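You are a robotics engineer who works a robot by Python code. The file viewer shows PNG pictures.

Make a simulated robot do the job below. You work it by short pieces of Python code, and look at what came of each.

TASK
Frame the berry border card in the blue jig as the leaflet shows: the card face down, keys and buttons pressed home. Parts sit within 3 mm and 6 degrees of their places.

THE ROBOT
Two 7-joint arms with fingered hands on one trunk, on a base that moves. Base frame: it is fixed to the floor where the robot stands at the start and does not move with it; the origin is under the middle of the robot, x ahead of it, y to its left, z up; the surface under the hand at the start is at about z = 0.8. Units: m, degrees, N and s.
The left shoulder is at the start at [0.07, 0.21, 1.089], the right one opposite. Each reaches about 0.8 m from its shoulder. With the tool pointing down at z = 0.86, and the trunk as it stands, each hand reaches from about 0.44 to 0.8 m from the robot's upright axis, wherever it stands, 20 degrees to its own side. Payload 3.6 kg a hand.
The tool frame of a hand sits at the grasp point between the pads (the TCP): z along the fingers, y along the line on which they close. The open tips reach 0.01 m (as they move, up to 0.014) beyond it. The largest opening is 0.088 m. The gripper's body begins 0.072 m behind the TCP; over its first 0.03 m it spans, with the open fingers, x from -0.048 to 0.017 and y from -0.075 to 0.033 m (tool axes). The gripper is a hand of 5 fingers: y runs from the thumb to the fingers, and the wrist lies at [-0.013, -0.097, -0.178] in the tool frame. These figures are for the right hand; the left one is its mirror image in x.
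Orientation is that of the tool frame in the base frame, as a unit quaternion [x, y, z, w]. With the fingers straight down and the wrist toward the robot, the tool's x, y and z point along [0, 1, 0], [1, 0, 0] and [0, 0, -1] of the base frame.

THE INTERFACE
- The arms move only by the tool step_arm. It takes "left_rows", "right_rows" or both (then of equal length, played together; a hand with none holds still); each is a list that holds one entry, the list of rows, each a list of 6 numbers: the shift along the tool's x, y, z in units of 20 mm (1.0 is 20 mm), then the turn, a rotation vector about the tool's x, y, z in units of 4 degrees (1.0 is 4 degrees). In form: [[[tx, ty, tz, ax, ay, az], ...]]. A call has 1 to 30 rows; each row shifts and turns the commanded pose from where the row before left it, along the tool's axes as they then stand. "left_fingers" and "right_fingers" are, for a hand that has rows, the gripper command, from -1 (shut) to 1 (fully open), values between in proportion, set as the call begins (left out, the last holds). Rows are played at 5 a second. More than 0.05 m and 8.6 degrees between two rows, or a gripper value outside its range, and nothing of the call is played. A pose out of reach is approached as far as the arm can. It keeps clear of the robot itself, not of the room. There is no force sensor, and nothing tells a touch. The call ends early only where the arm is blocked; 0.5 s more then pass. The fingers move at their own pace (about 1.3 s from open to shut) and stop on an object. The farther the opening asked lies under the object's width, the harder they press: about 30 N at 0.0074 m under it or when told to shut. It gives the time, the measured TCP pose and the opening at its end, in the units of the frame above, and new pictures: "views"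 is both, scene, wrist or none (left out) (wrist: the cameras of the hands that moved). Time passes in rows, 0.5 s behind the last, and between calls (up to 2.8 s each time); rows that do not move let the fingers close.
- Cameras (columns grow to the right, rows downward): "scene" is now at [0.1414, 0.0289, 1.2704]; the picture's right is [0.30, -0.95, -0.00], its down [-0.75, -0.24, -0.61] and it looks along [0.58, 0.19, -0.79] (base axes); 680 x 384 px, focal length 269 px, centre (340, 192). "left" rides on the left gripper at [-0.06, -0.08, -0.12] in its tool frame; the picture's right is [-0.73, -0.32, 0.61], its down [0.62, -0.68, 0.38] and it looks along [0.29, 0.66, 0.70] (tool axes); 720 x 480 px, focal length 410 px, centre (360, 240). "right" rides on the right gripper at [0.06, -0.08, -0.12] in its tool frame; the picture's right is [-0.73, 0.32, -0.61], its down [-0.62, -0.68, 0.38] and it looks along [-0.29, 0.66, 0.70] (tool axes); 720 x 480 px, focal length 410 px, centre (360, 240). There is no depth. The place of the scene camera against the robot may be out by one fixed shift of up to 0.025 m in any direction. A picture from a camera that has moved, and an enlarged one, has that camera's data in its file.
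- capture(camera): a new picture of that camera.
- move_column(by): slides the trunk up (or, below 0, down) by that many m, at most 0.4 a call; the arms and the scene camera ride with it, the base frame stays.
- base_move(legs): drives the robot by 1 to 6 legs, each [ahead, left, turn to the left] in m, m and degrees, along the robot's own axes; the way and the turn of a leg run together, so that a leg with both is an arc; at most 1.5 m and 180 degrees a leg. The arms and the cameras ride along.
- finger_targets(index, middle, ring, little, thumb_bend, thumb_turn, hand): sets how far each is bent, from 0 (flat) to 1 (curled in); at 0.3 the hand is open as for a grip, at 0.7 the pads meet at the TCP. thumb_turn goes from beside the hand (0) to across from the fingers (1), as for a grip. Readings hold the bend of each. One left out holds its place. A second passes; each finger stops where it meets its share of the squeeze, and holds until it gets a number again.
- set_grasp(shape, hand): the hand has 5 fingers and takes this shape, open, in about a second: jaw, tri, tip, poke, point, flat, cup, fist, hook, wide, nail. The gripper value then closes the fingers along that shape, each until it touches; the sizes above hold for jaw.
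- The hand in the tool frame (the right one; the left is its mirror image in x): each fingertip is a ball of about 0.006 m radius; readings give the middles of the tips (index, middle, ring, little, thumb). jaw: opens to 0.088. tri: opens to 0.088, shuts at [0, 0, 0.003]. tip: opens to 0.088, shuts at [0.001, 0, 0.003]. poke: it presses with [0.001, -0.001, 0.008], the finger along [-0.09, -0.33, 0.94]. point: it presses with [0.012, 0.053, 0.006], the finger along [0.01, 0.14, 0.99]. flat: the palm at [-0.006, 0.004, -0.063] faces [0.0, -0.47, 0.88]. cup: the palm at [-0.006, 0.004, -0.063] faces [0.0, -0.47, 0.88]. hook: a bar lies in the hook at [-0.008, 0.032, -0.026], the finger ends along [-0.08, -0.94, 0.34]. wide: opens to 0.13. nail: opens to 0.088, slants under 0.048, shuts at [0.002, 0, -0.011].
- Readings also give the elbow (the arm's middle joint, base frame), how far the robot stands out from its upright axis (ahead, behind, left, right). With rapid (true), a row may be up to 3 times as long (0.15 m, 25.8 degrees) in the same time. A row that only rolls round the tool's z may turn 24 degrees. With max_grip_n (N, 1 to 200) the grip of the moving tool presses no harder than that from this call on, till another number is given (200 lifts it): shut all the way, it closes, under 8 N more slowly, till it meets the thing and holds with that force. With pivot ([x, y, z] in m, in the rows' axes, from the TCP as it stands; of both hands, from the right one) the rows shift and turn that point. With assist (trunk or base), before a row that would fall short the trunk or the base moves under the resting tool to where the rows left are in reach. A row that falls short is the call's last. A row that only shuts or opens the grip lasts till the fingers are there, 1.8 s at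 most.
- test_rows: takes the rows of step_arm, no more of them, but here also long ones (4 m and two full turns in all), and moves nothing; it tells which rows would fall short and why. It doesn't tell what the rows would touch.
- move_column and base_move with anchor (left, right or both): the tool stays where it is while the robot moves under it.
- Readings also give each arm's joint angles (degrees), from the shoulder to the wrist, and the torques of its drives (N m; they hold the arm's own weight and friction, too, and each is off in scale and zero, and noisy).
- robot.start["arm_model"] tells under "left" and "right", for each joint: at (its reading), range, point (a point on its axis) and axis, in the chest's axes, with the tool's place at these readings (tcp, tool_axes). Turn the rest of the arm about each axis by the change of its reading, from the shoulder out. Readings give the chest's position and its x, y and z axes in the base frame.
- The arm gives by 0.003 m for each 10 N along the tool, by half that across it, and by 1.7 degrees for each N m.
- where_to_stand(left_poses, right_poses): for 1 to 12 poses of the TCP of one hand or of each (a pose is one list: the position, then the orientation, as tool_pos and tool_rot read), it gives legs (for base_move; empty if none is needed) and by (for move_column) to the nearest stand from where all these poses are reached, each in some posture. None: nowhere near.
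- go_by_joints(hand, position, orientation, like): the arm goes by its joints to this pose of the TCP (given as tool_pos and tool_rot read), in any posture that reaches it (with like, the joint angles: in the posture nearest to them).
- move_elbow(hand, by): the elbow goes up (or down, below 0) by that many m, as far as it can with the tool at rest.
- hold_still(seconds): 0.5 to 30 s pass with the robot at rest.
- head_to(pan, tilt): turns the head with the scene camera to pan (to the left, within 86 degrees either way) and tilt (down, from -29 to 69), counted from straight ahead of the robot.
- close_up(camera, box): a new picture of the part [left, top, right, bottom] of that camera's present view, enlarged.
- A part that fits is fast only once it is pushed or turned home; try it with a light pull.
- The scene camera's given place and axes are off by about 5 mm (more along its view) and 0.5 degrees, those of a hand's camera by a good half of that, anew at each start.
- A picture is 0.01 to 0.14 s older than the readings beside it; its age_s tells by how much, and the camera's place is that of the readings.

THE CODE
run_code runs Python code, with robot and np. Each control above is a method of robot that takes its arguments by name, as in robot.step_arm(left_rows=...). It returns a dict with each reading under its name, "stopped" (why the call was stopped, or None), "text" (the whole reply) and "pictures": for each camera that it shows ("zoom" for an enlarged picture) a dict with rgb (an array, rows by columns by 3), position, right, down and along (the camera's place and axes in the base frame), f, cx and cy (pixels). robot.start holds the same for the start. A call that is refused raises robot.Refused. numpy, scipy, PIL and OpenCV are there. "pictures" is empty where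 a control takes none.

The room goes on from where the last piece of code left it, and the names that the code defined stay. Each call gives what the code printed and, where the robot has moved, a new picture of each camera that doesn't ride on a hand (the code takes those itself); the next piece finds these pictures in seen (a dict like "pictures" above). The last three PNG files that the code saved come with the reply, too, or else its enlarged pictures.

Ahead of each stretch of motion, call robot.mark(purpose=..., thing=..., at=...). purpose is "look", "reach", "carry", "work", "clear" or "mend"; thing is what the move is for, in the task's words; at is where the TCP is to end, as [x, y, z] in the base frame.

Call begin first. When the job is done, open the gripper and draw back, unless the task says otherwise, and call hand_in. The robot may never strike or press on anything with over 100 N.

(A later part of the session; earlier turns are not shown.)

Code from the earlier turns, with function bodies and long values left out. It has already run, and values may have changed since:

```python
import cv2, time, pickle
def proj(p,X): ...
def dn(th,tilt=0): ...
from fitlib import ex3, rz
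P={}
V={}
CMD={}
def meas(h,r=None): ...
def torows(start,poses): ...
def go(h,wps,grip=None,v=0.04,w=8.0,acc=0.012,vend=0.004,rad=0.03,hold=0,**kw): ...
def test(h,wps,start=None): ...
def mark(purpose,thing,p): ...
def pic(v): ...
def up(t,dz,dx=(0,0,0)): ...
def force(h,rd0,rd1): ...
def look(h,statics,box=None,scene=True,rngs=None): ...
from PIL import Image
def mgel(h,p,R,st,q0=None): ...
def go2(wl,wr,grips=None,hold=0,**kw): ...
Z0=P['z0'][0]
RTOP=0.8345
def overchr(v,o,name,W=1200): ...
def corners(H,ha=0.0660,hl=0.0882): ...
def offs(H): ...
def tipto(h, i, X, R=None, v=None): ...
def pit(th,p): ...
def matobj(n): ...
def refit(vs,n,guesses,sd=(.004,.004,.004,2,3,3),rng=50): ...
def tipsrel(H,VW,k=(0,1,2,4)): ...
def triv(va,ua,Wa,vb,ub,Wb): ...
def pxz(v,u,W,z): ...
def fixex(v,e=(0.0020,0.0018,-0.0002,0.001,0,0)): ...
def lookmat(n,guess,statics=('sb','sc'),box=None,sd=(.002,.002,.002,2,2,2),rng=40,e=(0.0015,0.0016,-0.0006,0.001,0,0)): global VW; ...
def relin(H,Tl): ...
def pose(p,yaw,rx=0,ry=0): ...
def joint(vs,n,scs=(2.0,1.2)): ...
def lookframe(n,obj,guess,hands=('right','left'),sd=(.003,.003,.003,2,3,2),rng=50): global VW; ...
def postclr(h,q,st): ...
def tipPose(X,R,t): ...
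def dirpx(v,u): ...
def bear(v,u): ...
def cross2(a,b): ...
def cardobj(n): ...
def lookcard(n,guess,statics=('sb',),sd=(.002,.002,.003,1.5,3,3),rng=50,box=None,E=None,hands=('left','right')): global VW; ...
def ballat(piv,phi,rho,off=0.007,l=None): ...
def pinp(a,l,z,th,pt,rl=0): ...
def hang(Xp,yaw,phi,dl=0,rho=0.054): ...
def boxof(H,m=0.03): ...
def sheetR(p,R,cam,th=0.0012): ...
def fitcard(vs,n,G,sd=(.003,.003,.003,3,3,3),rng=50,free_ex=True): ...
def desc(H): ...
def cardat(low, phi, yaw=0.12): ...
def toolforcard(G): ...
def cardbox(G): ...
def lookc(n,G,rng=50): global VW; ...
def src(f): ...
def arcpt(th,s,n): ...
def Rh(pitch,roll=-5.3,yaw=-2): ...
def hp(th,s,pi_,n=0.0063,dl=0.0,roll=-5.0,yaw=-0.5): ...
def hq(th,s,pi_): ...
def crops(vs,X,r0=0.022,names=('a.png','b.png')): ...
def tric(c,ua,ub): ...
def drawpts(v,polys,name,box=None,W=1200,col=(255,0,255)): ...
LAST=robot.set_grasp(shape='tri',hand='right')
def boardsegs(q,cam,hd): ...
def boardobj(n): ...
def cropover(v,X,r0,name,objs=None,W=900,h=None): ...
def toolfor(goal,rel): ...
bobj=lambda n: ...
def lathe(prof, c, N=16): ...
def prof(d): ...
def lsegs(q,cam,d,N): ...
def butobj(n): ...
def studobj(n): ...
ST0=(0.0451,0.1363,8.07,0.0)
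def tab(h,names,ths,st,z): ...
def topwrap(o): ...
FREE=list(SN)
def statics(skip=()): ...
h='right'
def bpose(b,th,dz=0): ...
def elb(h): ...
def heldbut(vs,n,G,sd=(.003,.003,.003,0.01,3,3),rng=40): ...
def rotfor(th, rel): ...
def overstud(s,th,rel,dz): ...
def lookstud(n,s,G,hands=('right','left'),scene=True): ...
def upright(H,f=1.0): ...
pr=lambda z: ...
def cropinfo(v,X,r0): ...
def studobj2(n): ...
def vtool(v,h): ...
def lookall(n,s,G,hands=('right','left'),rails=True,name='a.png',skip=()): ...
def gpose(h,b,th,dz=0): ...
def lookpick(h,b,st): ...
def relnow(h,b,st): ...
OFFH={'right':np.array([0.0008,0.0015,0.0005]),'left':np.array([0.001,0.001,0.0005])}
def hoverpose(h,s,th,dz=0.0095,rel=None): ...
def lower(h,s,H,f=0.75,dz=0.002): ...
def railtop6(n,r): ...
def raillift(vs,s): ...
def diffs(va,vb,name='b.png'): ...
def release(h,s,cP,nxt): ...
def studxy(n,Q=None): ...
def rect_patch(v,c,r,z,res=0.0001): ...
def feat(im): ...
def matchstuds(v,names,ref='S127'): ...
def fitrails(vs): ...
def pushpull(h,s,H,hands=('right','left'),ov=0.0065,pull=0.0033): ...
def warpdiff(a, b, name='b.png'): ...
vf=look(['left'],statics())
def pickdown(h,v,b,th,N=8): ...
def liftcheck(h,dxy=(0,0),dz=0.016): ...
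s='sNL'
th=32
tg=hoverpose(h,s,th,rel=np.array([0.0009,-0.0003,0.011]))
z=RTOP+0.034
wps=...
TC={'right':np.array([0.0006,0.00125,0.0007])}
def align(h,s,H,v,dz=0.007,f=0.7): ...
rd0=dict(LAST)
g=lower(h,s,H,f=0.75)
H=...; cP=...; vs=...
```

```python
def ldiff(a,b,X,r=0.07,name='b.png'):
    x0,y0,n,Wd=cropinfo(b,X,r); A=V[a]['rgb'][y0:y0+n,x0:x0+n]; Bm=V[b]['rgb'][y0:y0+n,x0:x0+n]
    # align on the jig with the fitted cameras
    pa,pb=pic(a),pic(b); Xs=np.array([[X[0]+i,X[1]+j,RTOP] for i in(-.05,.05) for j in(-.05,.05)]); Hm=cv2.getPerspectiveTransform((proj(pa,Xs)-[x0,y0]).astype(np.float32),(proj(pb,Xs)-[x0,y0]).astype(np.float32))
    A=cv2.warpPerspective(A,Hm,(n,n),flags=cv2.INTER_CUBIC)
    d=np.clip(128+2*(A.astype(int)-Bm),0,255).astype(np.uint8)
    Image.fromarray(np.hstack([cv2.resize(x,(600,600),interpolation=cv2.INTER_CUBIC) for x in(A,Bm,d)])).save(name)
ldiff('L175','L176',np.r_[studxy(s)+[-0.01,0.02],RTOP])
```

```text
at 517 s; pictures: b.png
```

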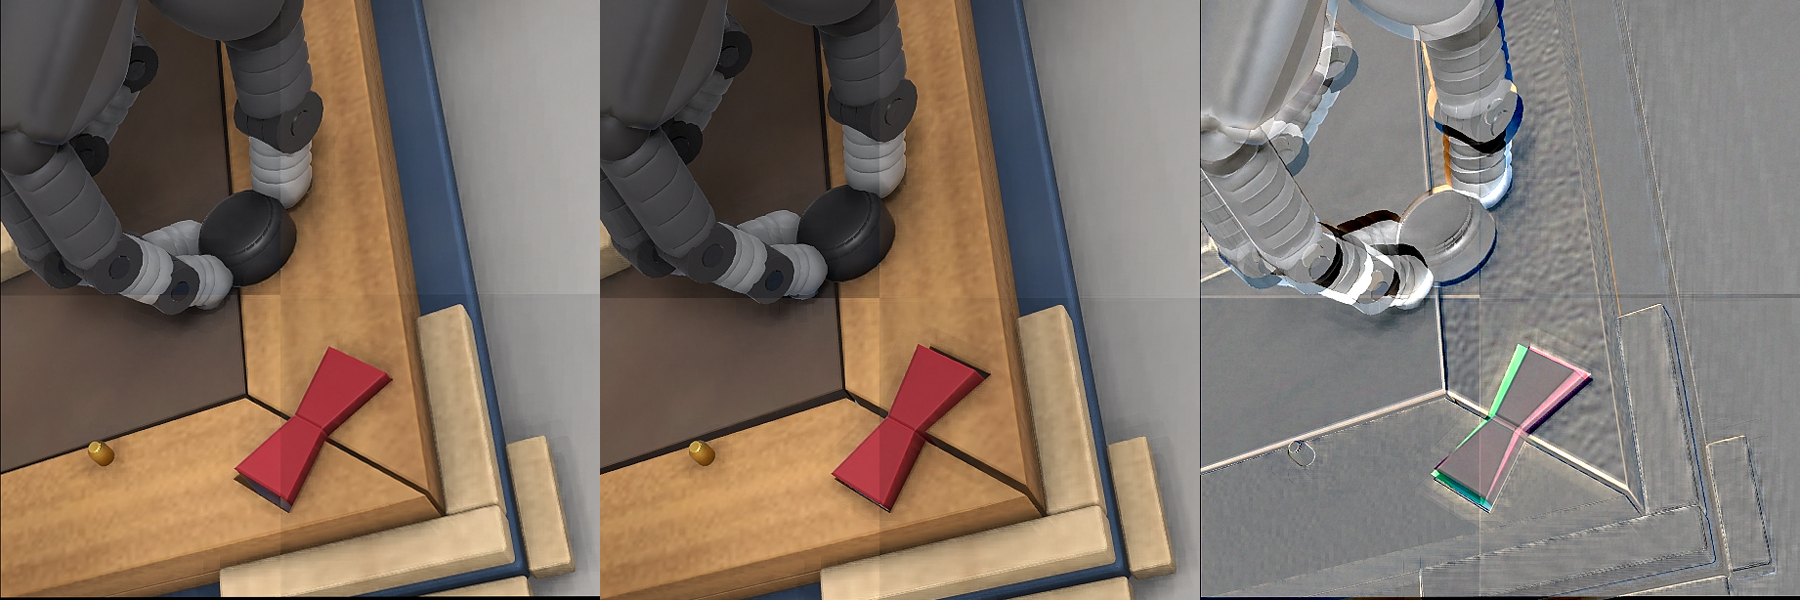

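```python
w0=release(h,s,cP,None)
b='b8'; th=-45; tg=gpose(h,b,th,0.015); tg=(tg[0]-[0.001,0.0012,0.0004],tg[1]); z=RTOP+0.036
wps=[w0,(np.array([0.455,0.10,z]),dn(18)),(np.array([0.47,-0.13,z]),dn(-14)),up(tg,0.014,(0.012,0.03,0)),tg]
test(h,wps); mark('reach','button',gpose(h,b,th)[0])
go(h,wps,v=0.04,rad=0.05); elb(h)
v=lookpick(h,b,['b8'])
vf=look(['left'],statics()); fitrails(vf); matchstuds(vf[1],FREE,ref='S156'); Image.fromarray(V[vf[1]]['rgb']).save('b.png'); warpdiff('S166',vf[1],'c.png')
```

```text
right t 517.5 pos [0.4358 0.2822 0.846 ] yaw 31.97 err mm [1.  0.9 3.3] deg [ 0.02 -0.04 -0.03] w 0.0147 q [101.2, 8.9, -112.2, 118.2, -130.4, 67.7, -80.3] stopped None
right t 518.6 pos [0.4354 0.2814 0.8466] yaw 31.82 err mm [0.6 0.  0.1] deg [-0.07  0.03 -0.18] w 0.0317 q [101.4, 8.8, -112.0, 118.2, -129.9, 67.7, -80.5] stopped None
right hand would fall short: row 3, 4, 5 (row 3: joint 4 at its end (1 is at the shoulder); short by 0.173 m and 24.0 degrees; another posture of the arm reaches the last pose; with assist the robot looks for a place from which the rows are in reach)
right fingertips at the last pose, as now bent (base frame): [[0.482, -0.281, 0.832], [0.476, -0.294, 0.832], [0.444, -0.29, 0.886], [0.438, -0.298, 0.891], [0.441, -0.263, 0.833]]
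right t 520.9 pos [0.4603 0.0437 0.8704] yaw 10.41 err mm [ 74.5 415.7  36. ] deg [ 0.08  0.15 55.41] w 0.0342 q [111.6, 52.8, -123.4, 144.0, -134.2, 72.0, -80.9] stopped None
right elbow [ 0.368 -0.261  1.149] shelf clearance 0.159
no edges
Traceback (most recent call last):
  File "code257", line 6, in <module>
    v=lookpick(h,b,['b8'])
  File "code232", line 7, in lookpick
    print('ex',(P['ex_'+v][:3]*1000).round(1),np.degrees(P['ex_'+v][3:]).round(2),'sd',(SD['ex_'+v][:3]*1000).round(2))
                                                                                        ~~^^^^^^^^^
KeyError: 'ex_R177'
at 521 s; pictures: scene, 3931_zoom.png, 3932_zoom.png, 3933_zoom.png
```

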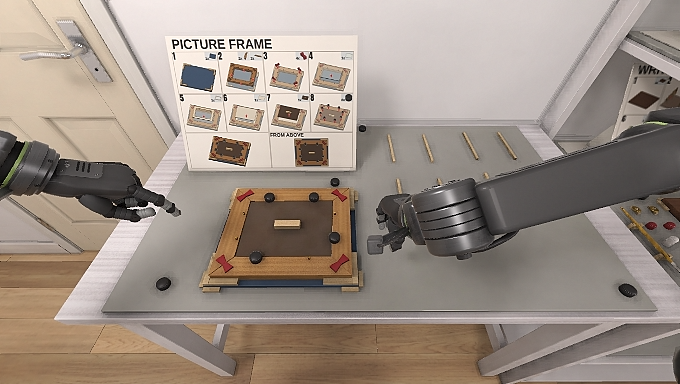

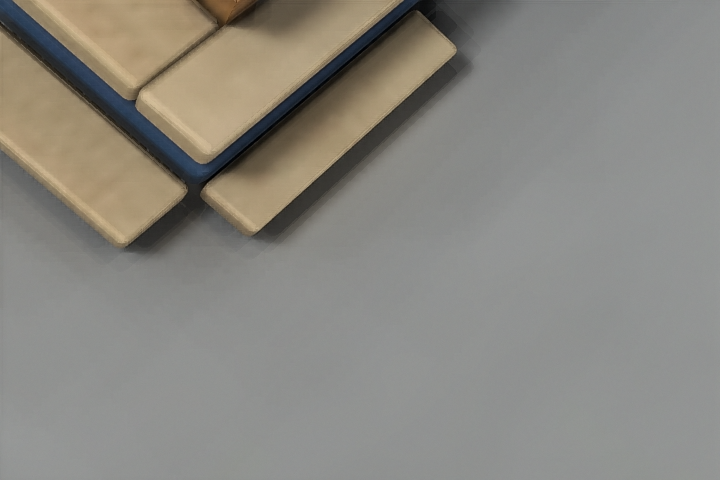

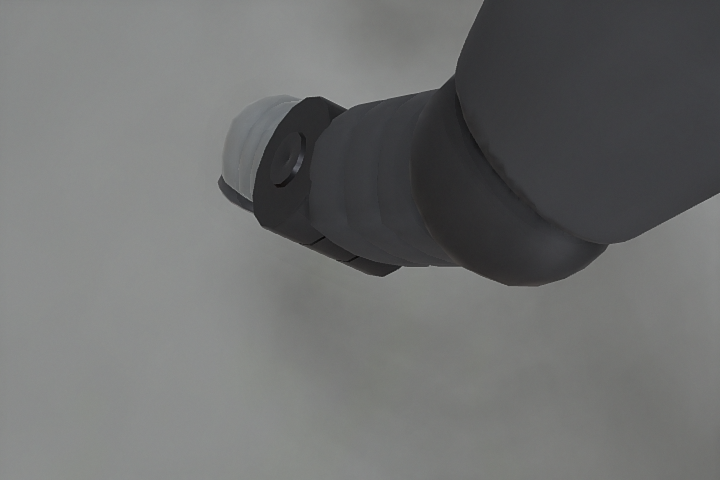

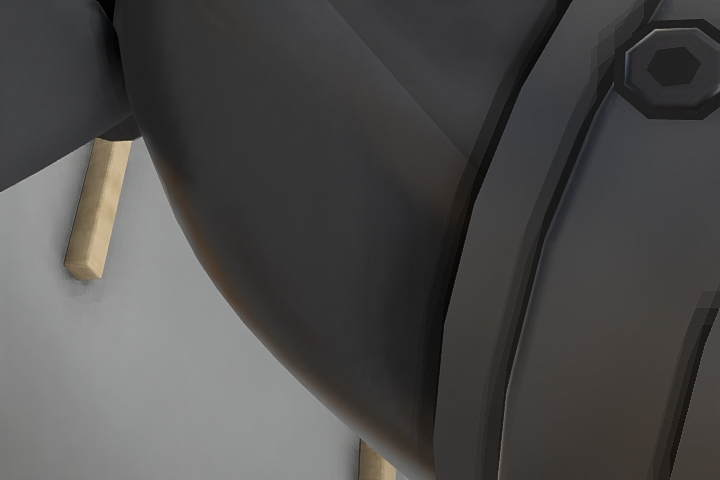

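```python
print(LAST['text'][:400])
CMD[h]=meas(h)
wps=[(np.array([0.505,-0.02,z]),dn(2)),(np.array([0.515,-0.17,z]),dn(-16)),(np.array([0.46,-0.30,z-0.008]),dn(-36)),up(tg,0.012,(0.012,0.014,0)),tg]
def ok(h,wps):
    t=robot.test_rows(**{h+'_rows':[torows(CMD[h],[(np.array(q[0],float),q[1]) for q in wps])]})['text']; print(t.split('\n')[0]); return t.startswith('every row')
if ok(h,wps):
    go(h,wps,v=0.04,rad=0.06); elb(h)
    v=lookpick(h,b,['b8'])
    vf=look(['left'],statics()); fitrails(vf); matchstuds(vf[1],FREE,ref='S156'); Image.fromarray(V[vf[1]]['rgb']).save('b.png'); warpdiff('S166',vf[1],'c.png')
```

```text
clock: 520.9
left_tool_pos: [0.3289, 0.5285, 0.944]
left_tool_rot: [0.937, 0.35, -0.003, 0.002]
left_width: 0.0807
left_shape: point
left_bend: [0.29, 1.0, 1.0, 1.0, 0.98, 0.87]
left_fingertips: [[-0.0126, 0.052, -0.0005], [0.0075, -0.0064, -0.0485], [0.021, -0.0078, -0.0526], [0.0314, -0.0079, -0.0559], [-0.015, 0.0263, -0.0234]]
left_joint angles: [82.3, 75.9, -74.9, 115.5, 111.4, -66.1, -33.6]

every row is in reach
right t 524.8 pos [ 0.3852 -0.3709  0.8346] yaw -45.10 err mm [-0.6  1.2  0.2] deg [ 0.11  0.03 -0.1 ] w 0.0342 q [93.2, 126.3, -107.7, 129.3, -136.1, 62.3, -110.7] stopped None
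right elbow [ 0.019 -0.344  1.071] shelf clearance 0.279
R178.b8:37/39(0.4)
ex [ 2.9  2.1 -0.5] [-0.05  0.11  0.05] sd [0.27 0.3  0.32]
tool-button [ 0.9  1.5 27.2] true-cmd [1.  4.  1.4]
L179 n 361 ex [ 2.1 -0.4  0.9] [-0.1  -0.05 -0.05]
S179 n 470 ex [-0.2  0.1 -0.2] [ 0.01 -0.05  0.  ]
rails moved [[0.0, 0.0, 0.0], [0.0, -0.0, 0.0], [-0.1, 0.0, 0.1], [0.0, -0.0, -0.0]]
{'pRN': [-0.8, 0.2, 0.3], 'pFR': [0.2, 0.3, 0.3], 'pFL': [0.8, 0.6, -0.4], 'pNL': [-0.2, -0.1, 0.2]}
sNR [-0.1 -0.1] 0.85; sLN [0. 0.] 0.93; sLF [ 0.  -0.1] 0.91; sRF [-0.1 -0.1] 0.93;
at 525 s; pictures: scene, a.png, b.png, c.png
```

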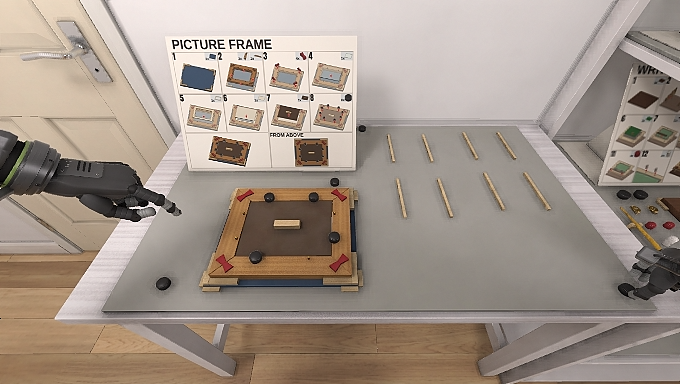

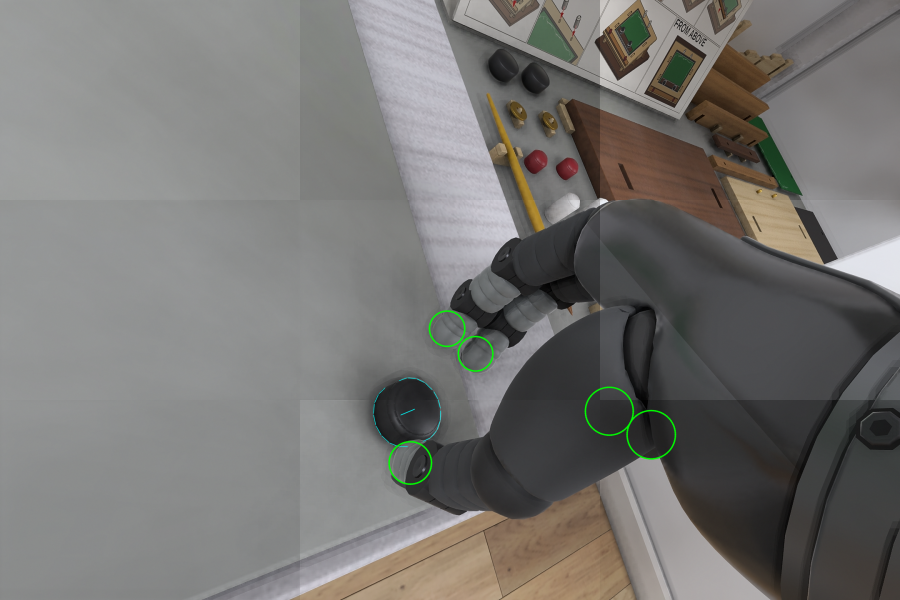

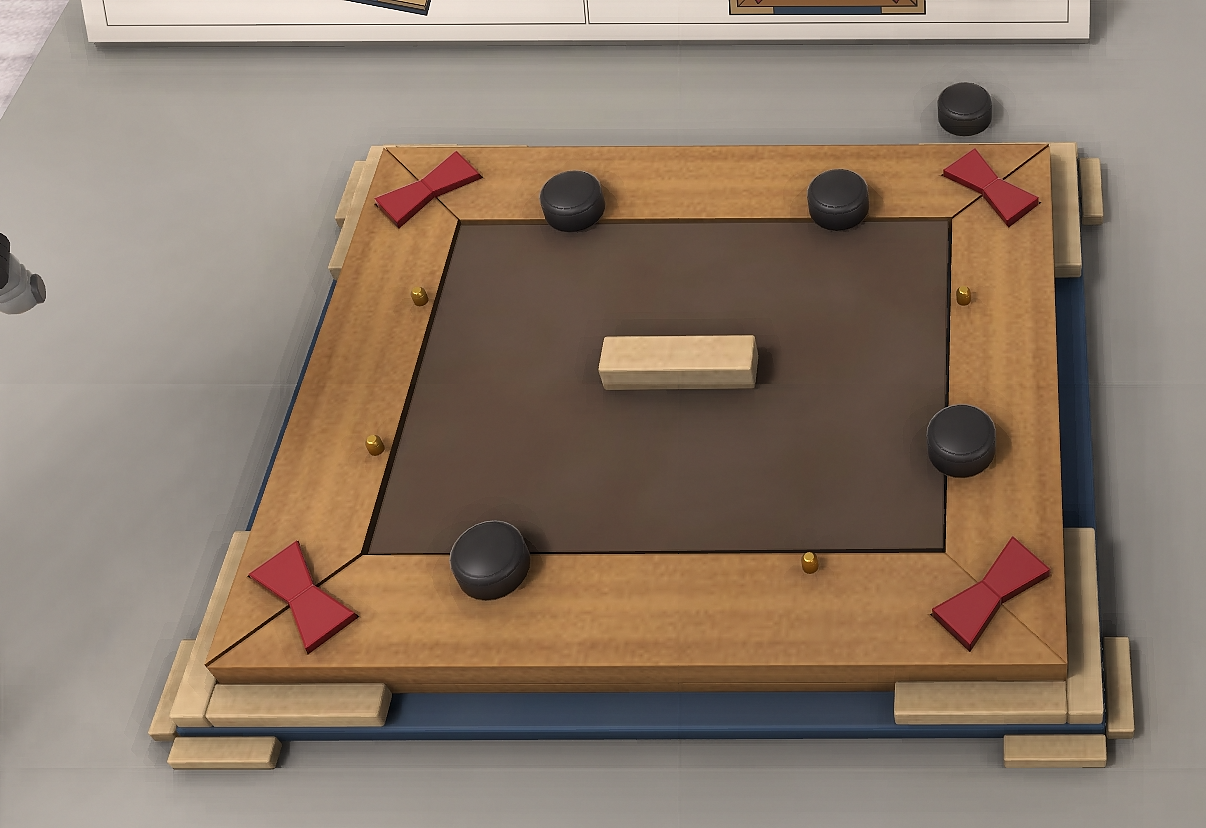

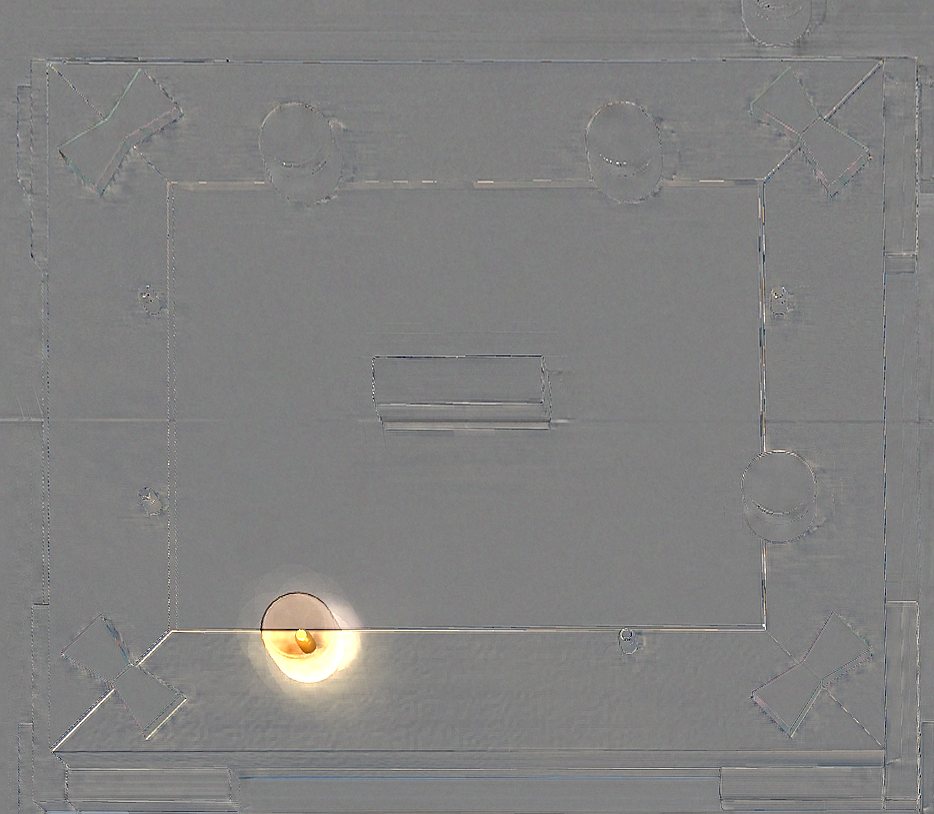

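```python
pickdown(h,v,b,th); relb=relnow(h,b,[])
assert 0.008<relb[0][2]<0.0117 and abs(relb[0][0])<0.003
s='sNR'; th=25; OFFH['right']=np.array([0.001,0.003,0.0008]); tg=hoverpose(h,s,th,rel=np.array([0.0006,0.5*relb[0][1],0.0112])); mark('carry','button',tg[0]-[0,0,0.0095])
liftcheck(h,(0.002,0.002))
z=RTOP+0.034
wps=[(np.array([0.46,-0.30,z-0.008]),dn(-36)),(np.array([0.515,-0.17,z]),dn(-16)),(np.array([0.505,0.0,z]),dn(5)),(np.r_[tg[0][:2]+[0.008,-0.014],z],dn(24)),tg]
if ok(h,wps):
    go(h,wps,v=0.04,rad=0.06); print(LAST['right_width'])
    vs,H=lookall('hb',s,(np.r_[studxy(s),RTOP+0.0095],np.eye(3)),rails=False,skip=(s,))
```

```text
right t 525.9 pos [ 0.3864 -0.3722  0.8189] yaw -45.10 err mm [0.6 2.7 0.5] deg [ 0.11  0.03 -0.1 ] w 0.0342 q [93.0, 125.3, -110.9, 127.8, -138.7, 59.9, -108.8] stopped None
right t 527.3 pos [ 0.3863 -0.3721  0.8192] yaw -45.10 err mm [0.5 2.7 0.8] deg [ 0.11  0.03 -0.1 ] w 0.0148 q [93.0, 125.3, -110.9, 127.8, -138.7, 59.9, -108.8] stopped None
[0.0076, 0.0126, 0.0037] [-0.0087, 0.0119, 0.003] [0.0007, -0.0156, 0.0016]
R180.hb:30/32(0.4)
hb [ 0.3864 -0.3712  0.8087 -0.      0.9426  0.0782] sd [0.12 0.44 0.44 0.01 1.22 0.77]
rel [-0.5 -0.1 10. ] tool z 10.0
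right t 528.4 pos [ 0.3877 -0.3694  0.8339] yaw -45.10 err mm [-0.1  3.5 -0.5] deg [ 0.11  0.03 -0.1 ] w 0.0153 q [94.3, 125.8, -108.9, 128.9, -136.7, 62.4, -110.6] stopped None
every row is in reach
right t 533.5 pos [0.4358 0.1881 0.8533] yaw 24.54 err mm [ 0.6  3.4 -1.1] deg [ 0.25 -0.06 -0.46] w 0.0149 q [106.8, 23.1, -117.5, 133.3, -132.7, 70.1, -73.5] stopped None
0.0149
R181 n 257 ex [0.9 2.1 0.6] [0.05 0.15 0.06]
L181 n 323 ex [1.8 0.9 0.6] [ 0.07 -0.   -0.01]
S181 n 339 ex [-0.3  0.  -0. ] [ 0.   -0.04  0.03]
R181.hb:19/25(0.4) L181.hb:18/19(0.3) S181.hb:2/14(1.8)
hb [ 0.4365  0.188   0.8441  0.     -0.2302  1.8468] sd [0.12 0.07 0.1  0.01 0.67 0.97]
{'R181': 25, 'L181': 18, 'S181': 9}
button - stud mm [ 0.65 -0.25  9.64] tilt [0.  1.5]
rel [-0.5  0.1 10.4] true-cmd [1.  3.7 0.2]
at 533 s; pictures: scene, b.png, a.png
```

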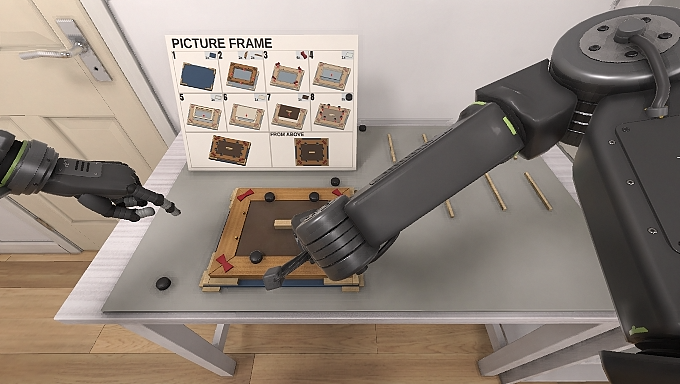

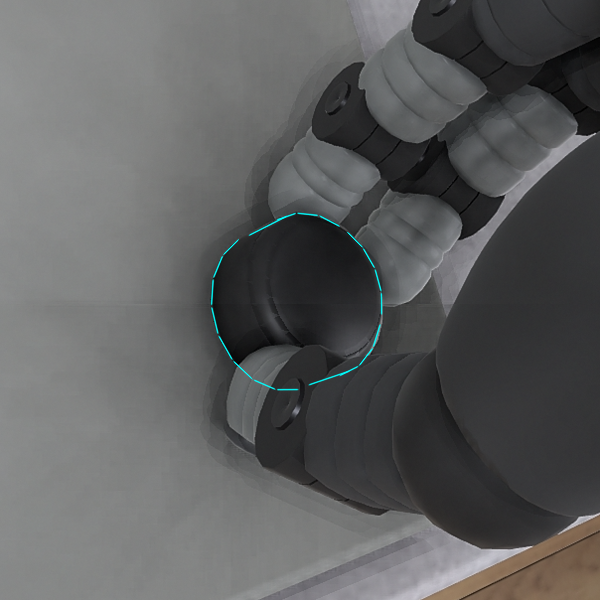

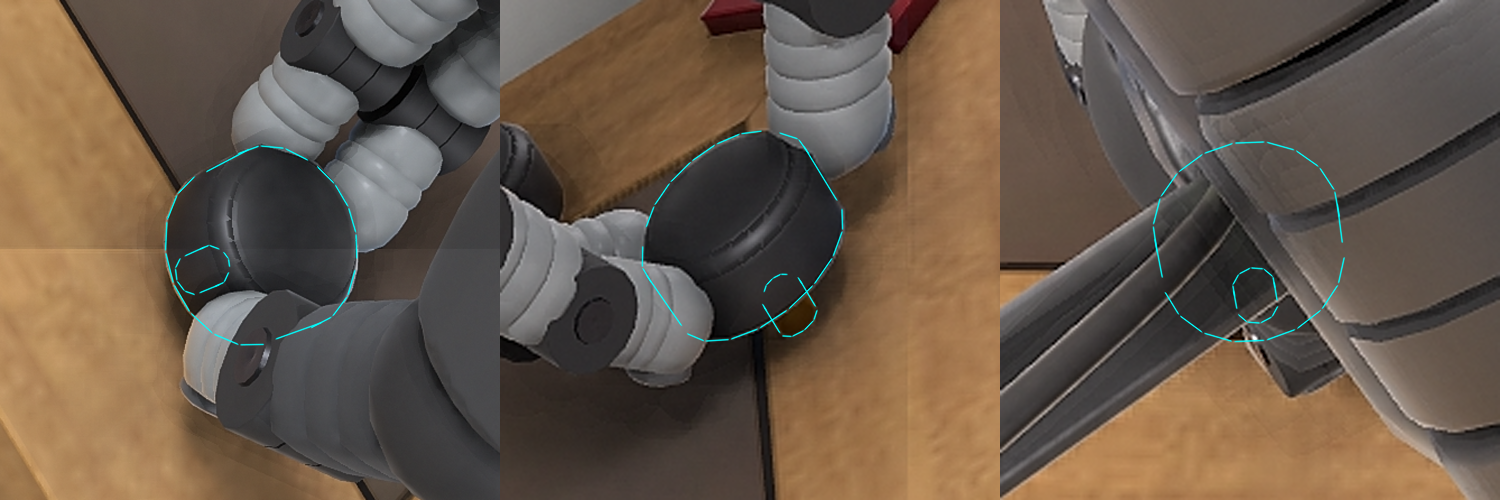

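```python
rd0=dict(LAST); g=lower(h,s,H,f=0.7); vs,H=lookall('hb',s,g,rails=False,skip=(s,)); print('force',force(h,rd0,LAST))
if H[0][2]-RTOP<0.003 and np.linalg.norm(H[0][:2]-studxy(s))<0.001:
    cP,vs,H=pushpull(h,s,H,ov=0.007,pull=0.003); n_=int(vs[1][1:]); ldiff('L%d'%(n_-1),vs[1],np.r_[studxy(s)+[-0.01,-0.0],RTOP])
```

```text
right t 534.9 pos [0.4351 0.1856 0.8465] yaw 24.54 err mm [ 0.4  0.7 -0.3] deg [ 0.18 -0.14 -0.46] w 0.0149 q [105.8, 22.8, -118.2, 133.1, -134.1, 70.3, -72.9] stopped None
R182 n 257 ex [0.4 2.8 0.2] [ 0.04  0.26 -0.01]
L182 n 321 ex [1.8 0.9 0.5] [ 0.06 -0.01 -0.01]
S182 n 346 ex [-0.3 -0.1  0. ] [ 0.01 -0.03  0.02]
R182.hb:17/23(0.3) L182.hb:17/19(0.3) S182.hb:8/11(0.9)
hb [ 0.4358  0.1877  0.8369 -0.      0.0411  2.0669] sd [0.12 0.08 0.1  0.01 0.73 1.18]
{'R182': 20, 'L182': 19, 'S182': 9}
button - stud mm [-0.1  -0.55  2.42] tilt [-0.   2.3]
rel [-0.4  0.2 10.5] true-cmd [0.7 3.  0.7]
force [ 0.6  1.9 -1. ]
right t 536.0 pos [0.4357 0.1873 0.8443] yaw 24.69 err mm [1.  2.4 7. ] deg [ 0.32  0.03 -0.31] w 0.0156 q [105.2, 22.7, -118.5, 132.7, -134.8, 70.0, -72.9] stopped None
force [ -0.7  -2.1 -13.2]
R183 n 252 ex [ 0.9  2.  -0.4] [0.05 0.18 0.01]
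L183 n 329 ex [2.4 0.7 2.3] [-0.03 -0.07 -0.03]
S183 n 340 ex [-0.2  0.   0. ] [-0.01 -0.03  0.02]
R183.hb:18/24(0.4) L183.hb:15/19(0.3) S183.hb:6/13(1.3)
hb [ 0.4359  0.1881  0.8346 -0.     -0.5227 -0.5614] sd [0.14 0.09 0.1  0.01 0.78 1.25]
{'R183': 22, 'L183': 18, 'S183': 10}
button - stud mm [ 0.06 -0.11  0.13] tilt [-0.3 -0.9]
rel [-0.5  0.5  9.7] true-cmd [0.6 3.4 7. ]
right t 537.2 pos [0.4354 0.1868 0.8464] yaw 24.54 err mm [ 0.7  1.9 -0.9] deg [ 0.09 -0.07 -0.46] w 0.0154 q [105.5, 22.7, -118.2, 133.1, -134.3, 70.4, -72.9] stopped None
R184 n 256 ex [ 2.6  2.  -0.1] [-0.02  0.19  0.03]
L184 n 314 ex [ 1.7  0.  -0. ] [-0.02 -0.03 -0.06]
S184 n 345 ex [-0.2  0.  -0.1] [-0.01 -0.05  0.04]
R184.hb:15/24(0.5) L184.hb:16/18(0.5) S184.hb:6/12(1.2)
hb [ 0.4358  0.188   0.8348 -0.      0.0579  0.9737] sd [0.14 0.09 0.1  0.01 0.79 1.37]
{'R184': 20, 'L184': 17, 'S184': 12}
button - stud mm [-0.   -0.21  0.31] tilt [0.5 1.5]
rel [-0.4  0.2 10.8] true-cmd [ 0.8  3.3 -1.8]
at 537 s; pictures: scene, c.png, a.png, b.png
```

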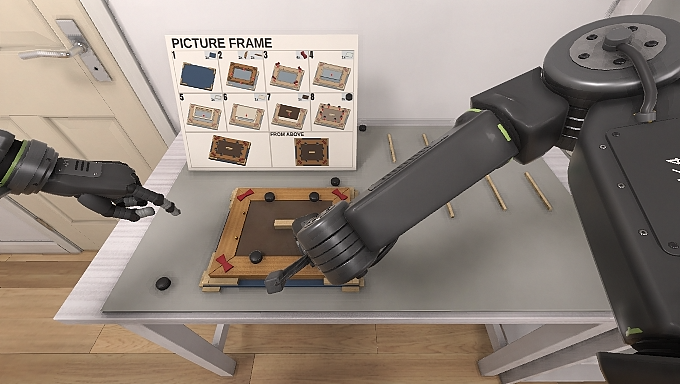

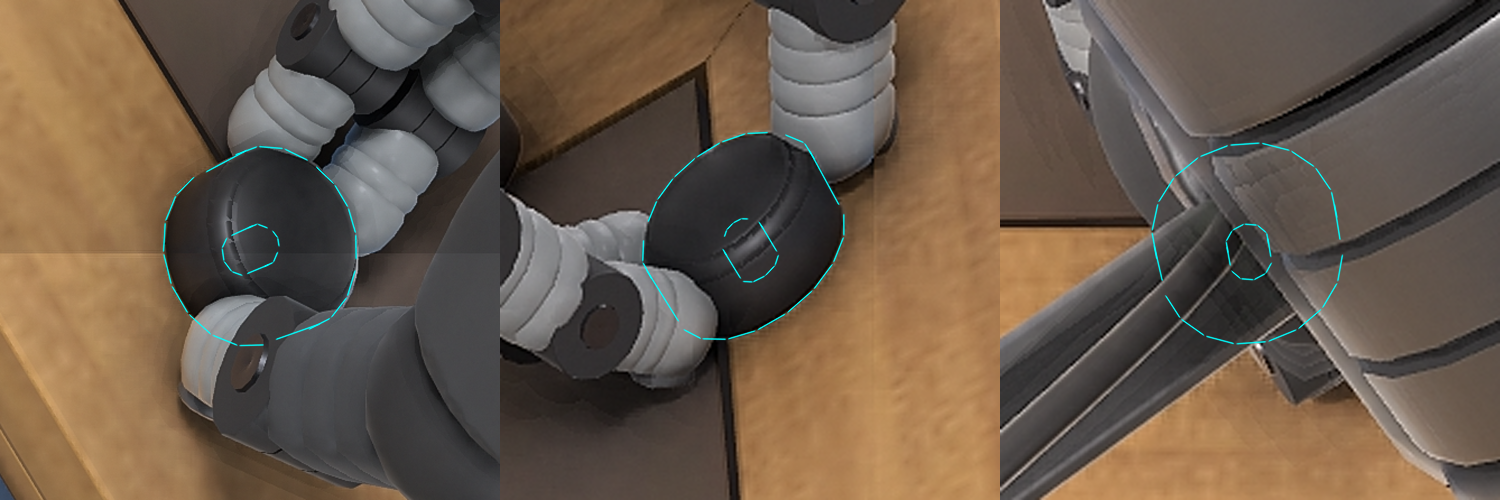

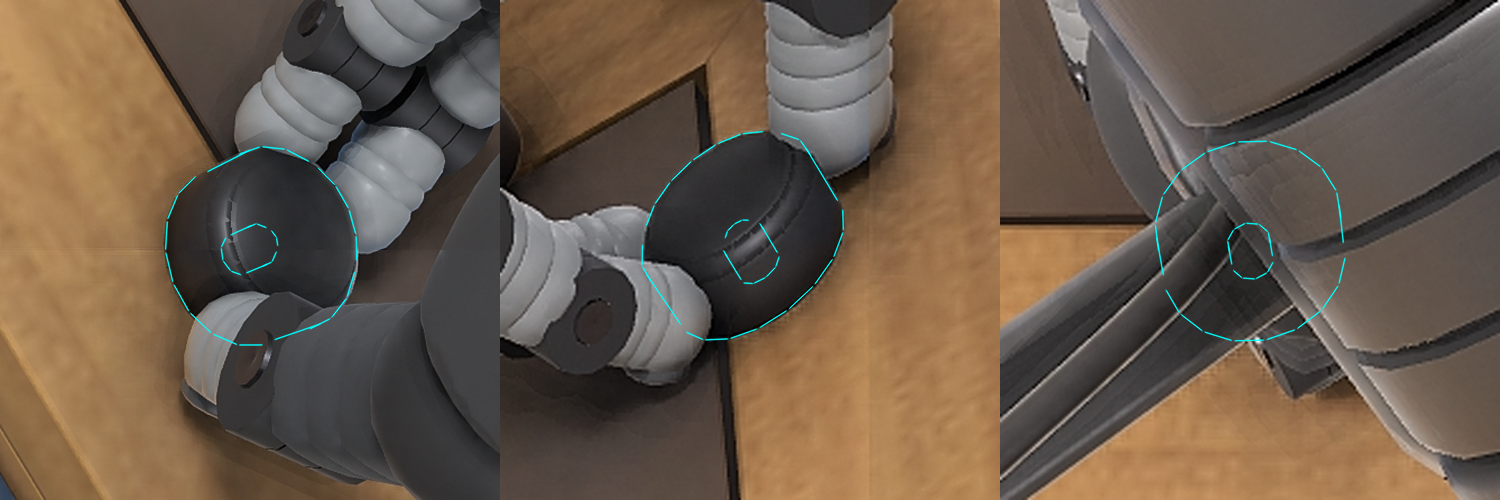

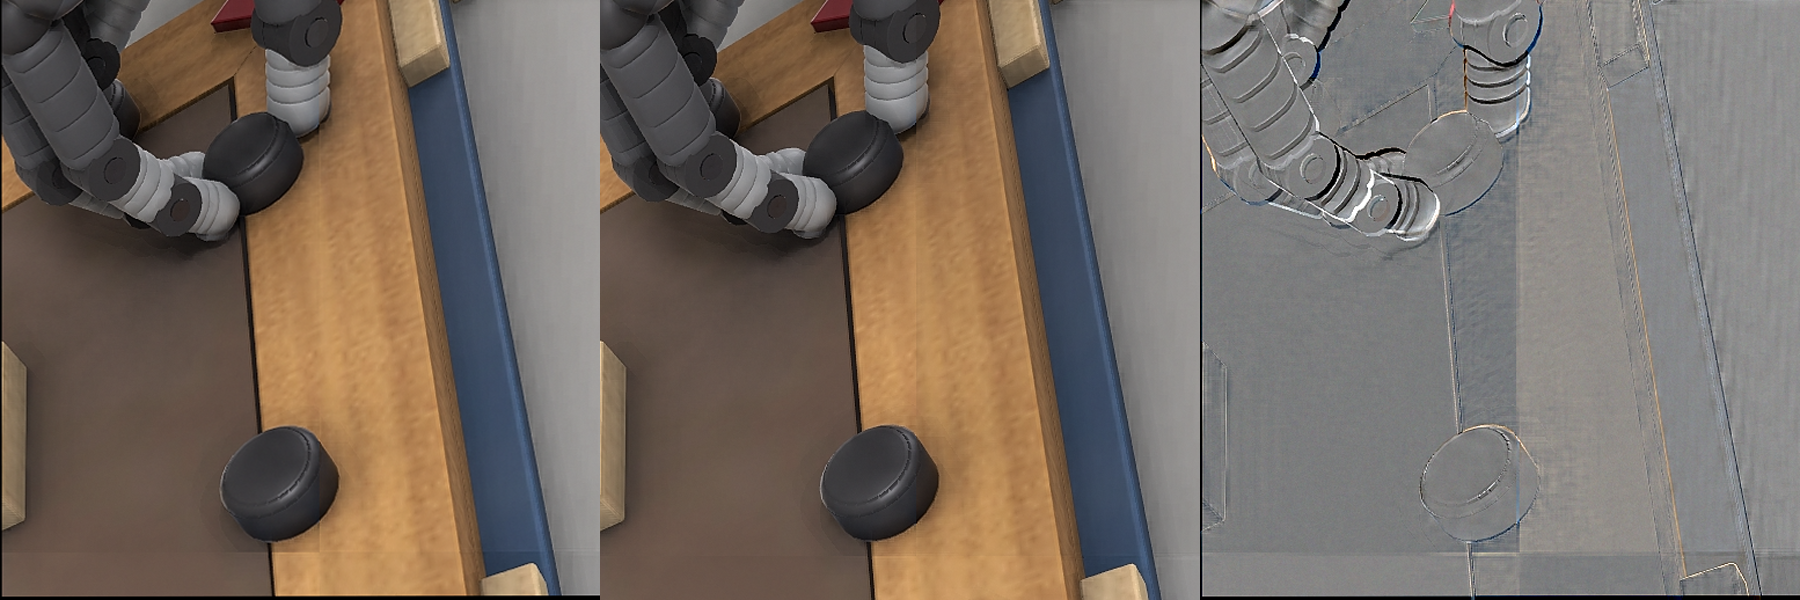

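```python
va=vs; go(h,[up(CMD[h],0.0017)],v=0.002,vend=0.002)
vs,H=lookall('hb',s,(np.r_[studxy(s),RTOP+0.0015],np.eye(3)),rails=False,skip=(s,)); ldiff(va[1],vs[1],np.r_[studxy(s)+[-0.01,-0.0],RTOP]); warpdiff(va[2],vs[2],'c.png')
```

```text
right t 537.8 pos [0.4353 0.1871 0.8476] yaw 24.54 err mm [ 0.6  2.2 -1.4] deg [ 0.18 -0.14 -0.46] w 0.0153 q [105.8, 22.8, -117.9, 133.2, -134.0, 70.5, -73.0] stopped None
R185 n 195 ex [ 0.8  1.9 -0.6] [ 0.05 -0.04  0.03]
L185 n 310 ex [ 0.3 -1.   0.2] [ 0.25 -0.32 -0.05]
S185 n 324 ex [-0.2  0.   0. ] [-0.   -0.03  0.03]
R185.hb:16/22(0.4) L185.hb:15/20(0.4) S185.hb:4/11(1.2)
hb [ 0.4357  0.1885  0.8366 -0.      1.1347  2.4623] sd [0.13 0.09 0.1  0.01 0.75 1.25]
{'R185': 21, 'L185': 18, 'S185': 9}
button - stud mm [-0.29  0.38  2.27] tilt [1.1 1.1]
rel [-0.1 -0.  10.5] true-cmd [ 0.8  3.8 -1.7]
at 538 s; pictures: scene, a.png, b.png, c.png
```

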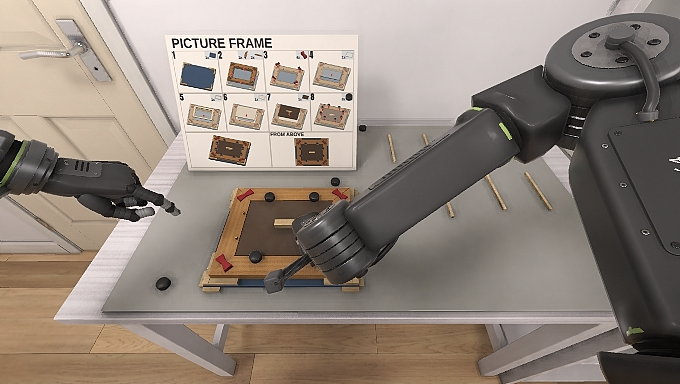

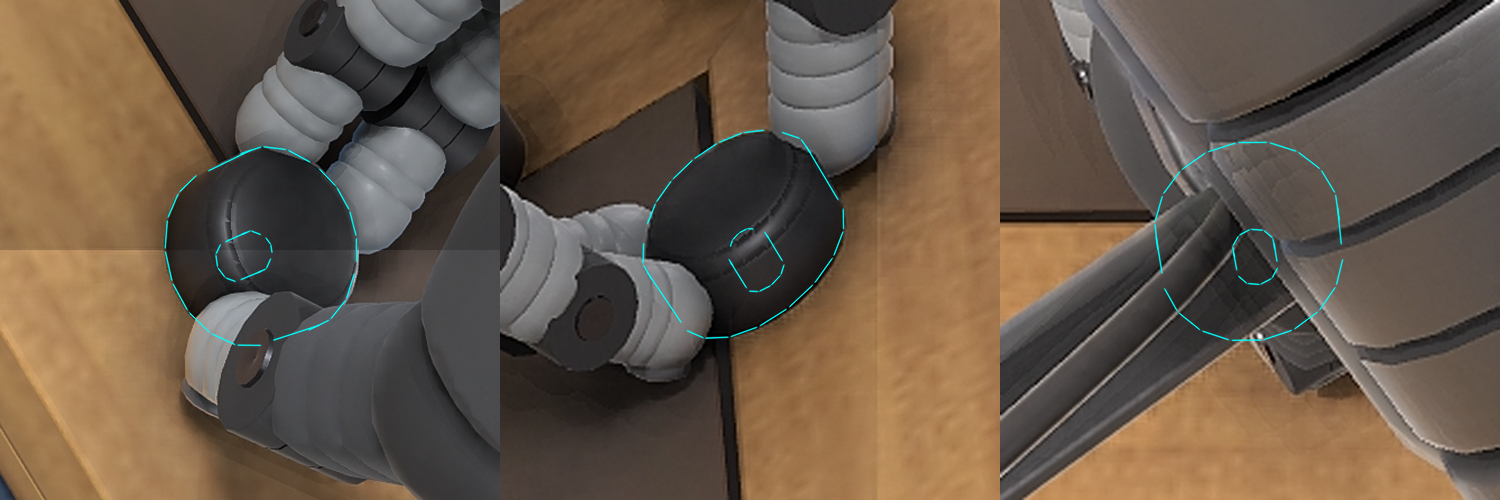

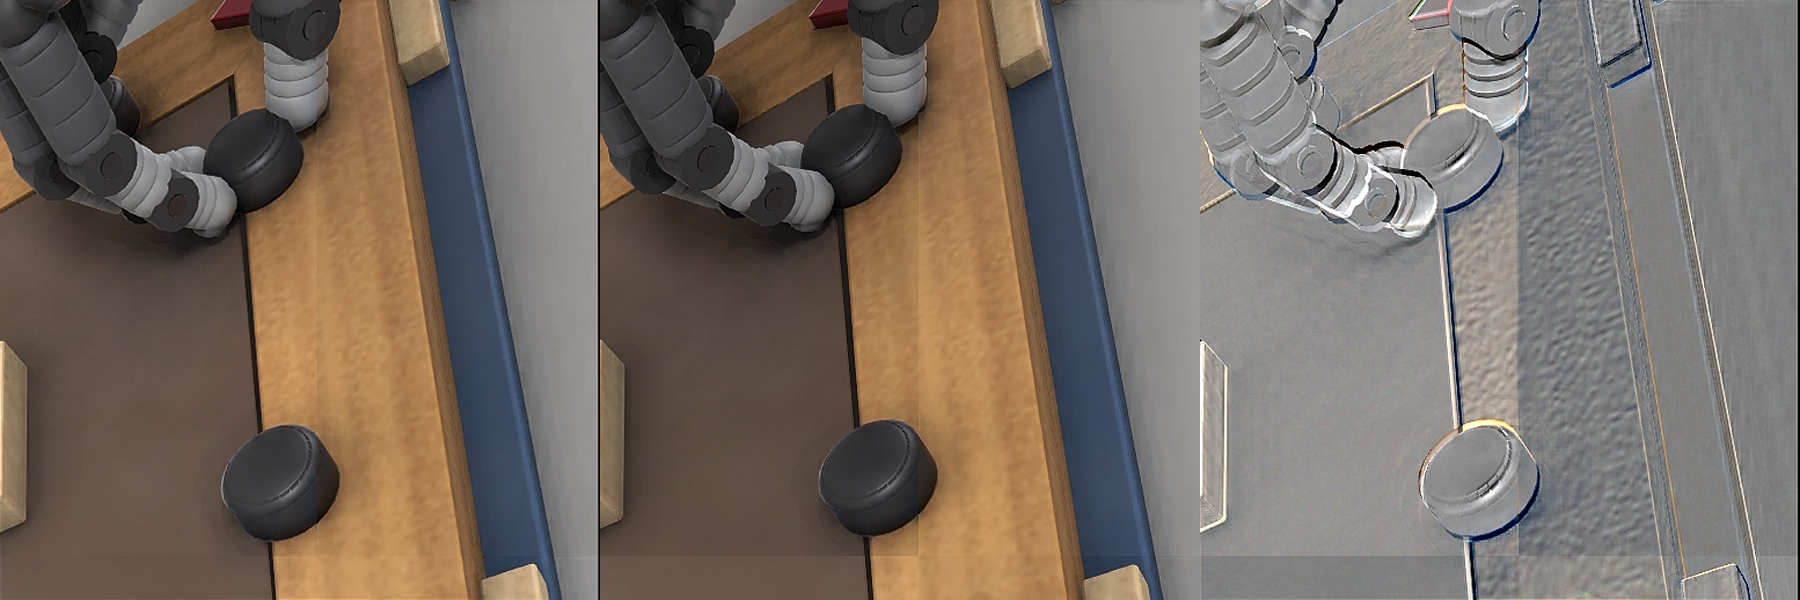

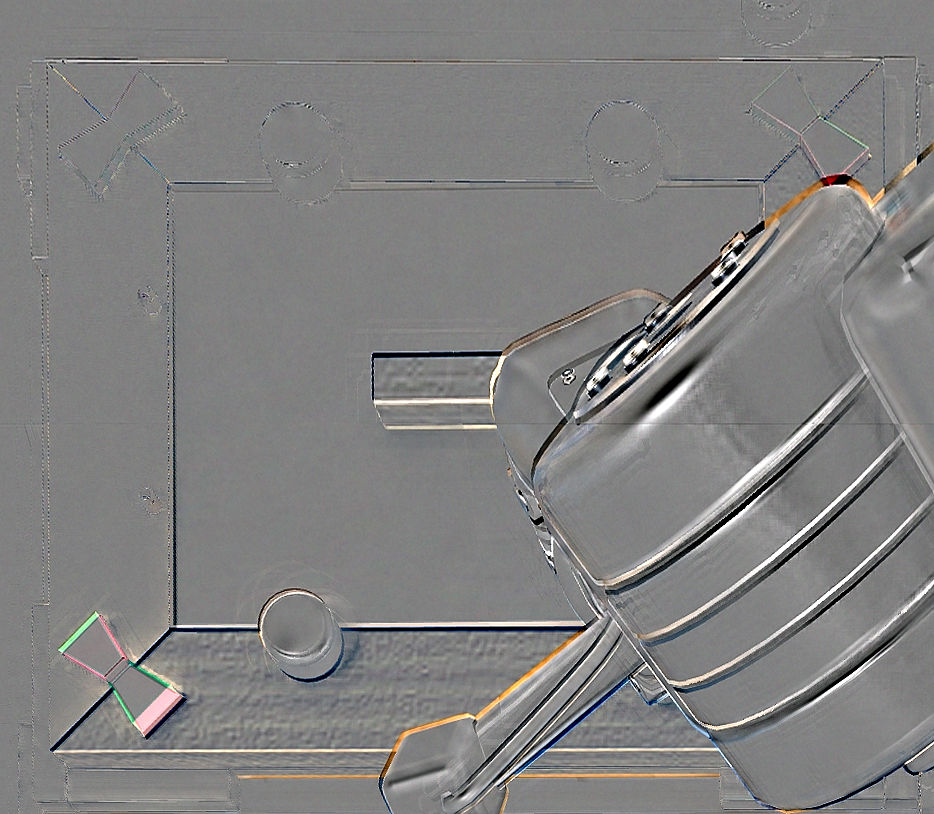

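```python
w0=release(h,s,cP,None)
def rolled(th,r): return dn(th)@ex3(np.radians([0,-r,0]))
res=[]
for st in [ST0,(0.09,0.13,8,0),(0.12,0.13,8,0),(0.15,0.13,8,0),(0.09,0.12,20,0),(0.12,0.12,20,0),(0.15,0.12,20,0),(0.12,0.08,14,0)]:
    out=[]
    for th,r in [(45,25),(45,40),(60,30),(60,45),(75,35),(75,50),(0,-28),(15,-20)]:
        R=rolled(th,r); p=np.r_[P['b6'][:2],Z0+0.0075]-R@[0,0,0.003]; out.append(round(mgel('right',p,R,st)[0]))
    o2=[]
    for r in (30,45,-28):
        m=[(round(mgel('right',np.r_[P['sRF'],RTOP+0.01],rolled(th,r),st)[0]),th) for th in (0,20,40,60,80)]; o2.append(max(m))
    print(st,out,o2)
```

```text
right t 538.7 pos [0.4346 0.1865 0.8444] yaw 24.69 err mm [-0.1  1.6  3.1] deg [ 0.27 -0.22 -0.31] w 0.0154 q [105.1, 22.6, -118.3, 132.9, -134.9, 70.4, -72.8] stopped None
right t 539.8 pos [0.4359 0.1869 0.8452] yaw 24.54 err mm [1.2 2.  0.1] deg [ 0.25 -0.06 -0.46] w 0.0321 q [105.3, 22.8, -118.2, 133.1, -134.6, 70.5, -72.9] stopped None
(0.0451, 0.1363, 8.07, 0.0) [-80, -39, -120, -97, -150, -1, -22, -44] [(20, 80), (7, 60), (26, 20)]
(0.09, 0.13, 8, 0) [-46, 8, -90, 11, -153, 14, -1, -33] [(13, 80), (5, 60), (26, 40)]
(0.12, 0.13, 8, 0) [-7, 21, -45, 20, -106, 11, 25, -12] [(9, 40), (4, 40), (20, 40)]
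(0.15, 0.13, 8, 0) [10, 25, -4, 15, -13, 6, 41, 9] [(9, 40), (3, 40), (13, 40)]
(0.09, 0.12, 20, 0) [-2, 23, -37, 19, -16, 9, 29, -4] [(6, 40), (3, 20), (17, 40)]
(0.12, 0.12, 20, 0) [11, 22, -1, 13, -21, 5, 43, 11] [(6, 20), (4, 20), (11, 40)]
(0.15, 0.12, 20, 0) [19, 18, 10, 9, -1, 2, 49, 22] [(8, 20), (3, 40), (14, 60)]
(0.12, 0.08, 14, 0) [6, 25, -13, 19, -72, 8, 34, 9] [(10, 60), (4, 60), (18, 40)]
at 540 s; pictures: scene
```

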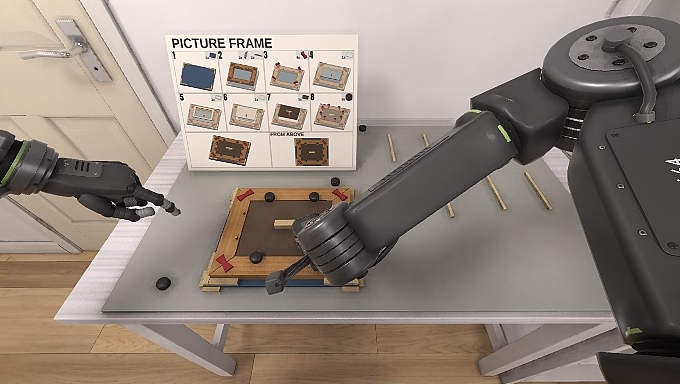

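```python
vh=look(['right','left'],statics(),scene=False)
Image.fromarray(np.hstack([cropover(v_,vtool(vh[0],'right')[0]+[0.01,0.01,0.02],0.06,None,[],W=800) for v_ in vh])).save('c.png'); CI=[(v_,)+cropinfo(v_,vtool(vh[0],'right')[0]+[0.01,0.01,0.02],0.06) for v_ in vh]
print(sorted([(round(V[v_]['p0'][0],3),round(V[v_]['p0'][1],2),V[v_]['stand']) for v_ in V if v_[0]=='S' and v_[1:].isdigit()])[-1])
LAST=robot.set_grasp(shape='tri',hand='left')
h='left'; b='b1'; th=-62; tg=gpose(h,b,th,0.015); tg=(tg[0]-[0.0005,0.001,0.0005],tg[1])
wl=[up(tg,0.035,(0.004,0,0)),tg]; wr=[w0,(np.array([0.50,0.06,RTOP+0.045]),dn(12)),(np.array([0.58,-0.02,RTOP+0.055]),dn(0))]
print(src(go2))
print(ok('left',wl),ok('right',wr))
```

```text
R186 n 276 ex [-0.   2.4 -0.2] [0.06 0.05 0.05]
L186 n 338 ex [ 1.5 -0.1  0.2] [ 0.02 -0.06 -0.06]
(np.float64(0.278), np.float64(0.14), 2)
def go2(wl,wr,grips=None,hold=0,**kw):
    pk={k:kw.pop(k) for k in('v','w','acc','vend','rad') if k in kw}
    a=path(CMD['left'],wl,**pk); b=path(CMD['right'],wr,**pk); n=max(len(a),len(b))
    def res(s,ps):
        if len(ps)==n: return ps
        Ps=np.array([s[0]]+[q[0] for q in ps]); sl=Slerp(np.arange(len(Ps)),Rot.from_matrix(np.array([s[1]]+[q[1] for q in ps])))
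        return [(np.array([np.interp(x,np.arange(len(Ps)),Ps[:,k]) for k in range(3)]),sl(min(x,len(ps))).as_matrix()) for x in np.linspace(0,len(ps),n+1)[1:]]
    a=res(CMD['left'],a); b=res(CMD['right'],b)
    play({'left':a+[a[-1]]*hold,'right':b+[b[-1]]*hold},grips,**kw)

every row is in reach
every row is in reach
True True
at 541 s; pictures: scene, c.png
```

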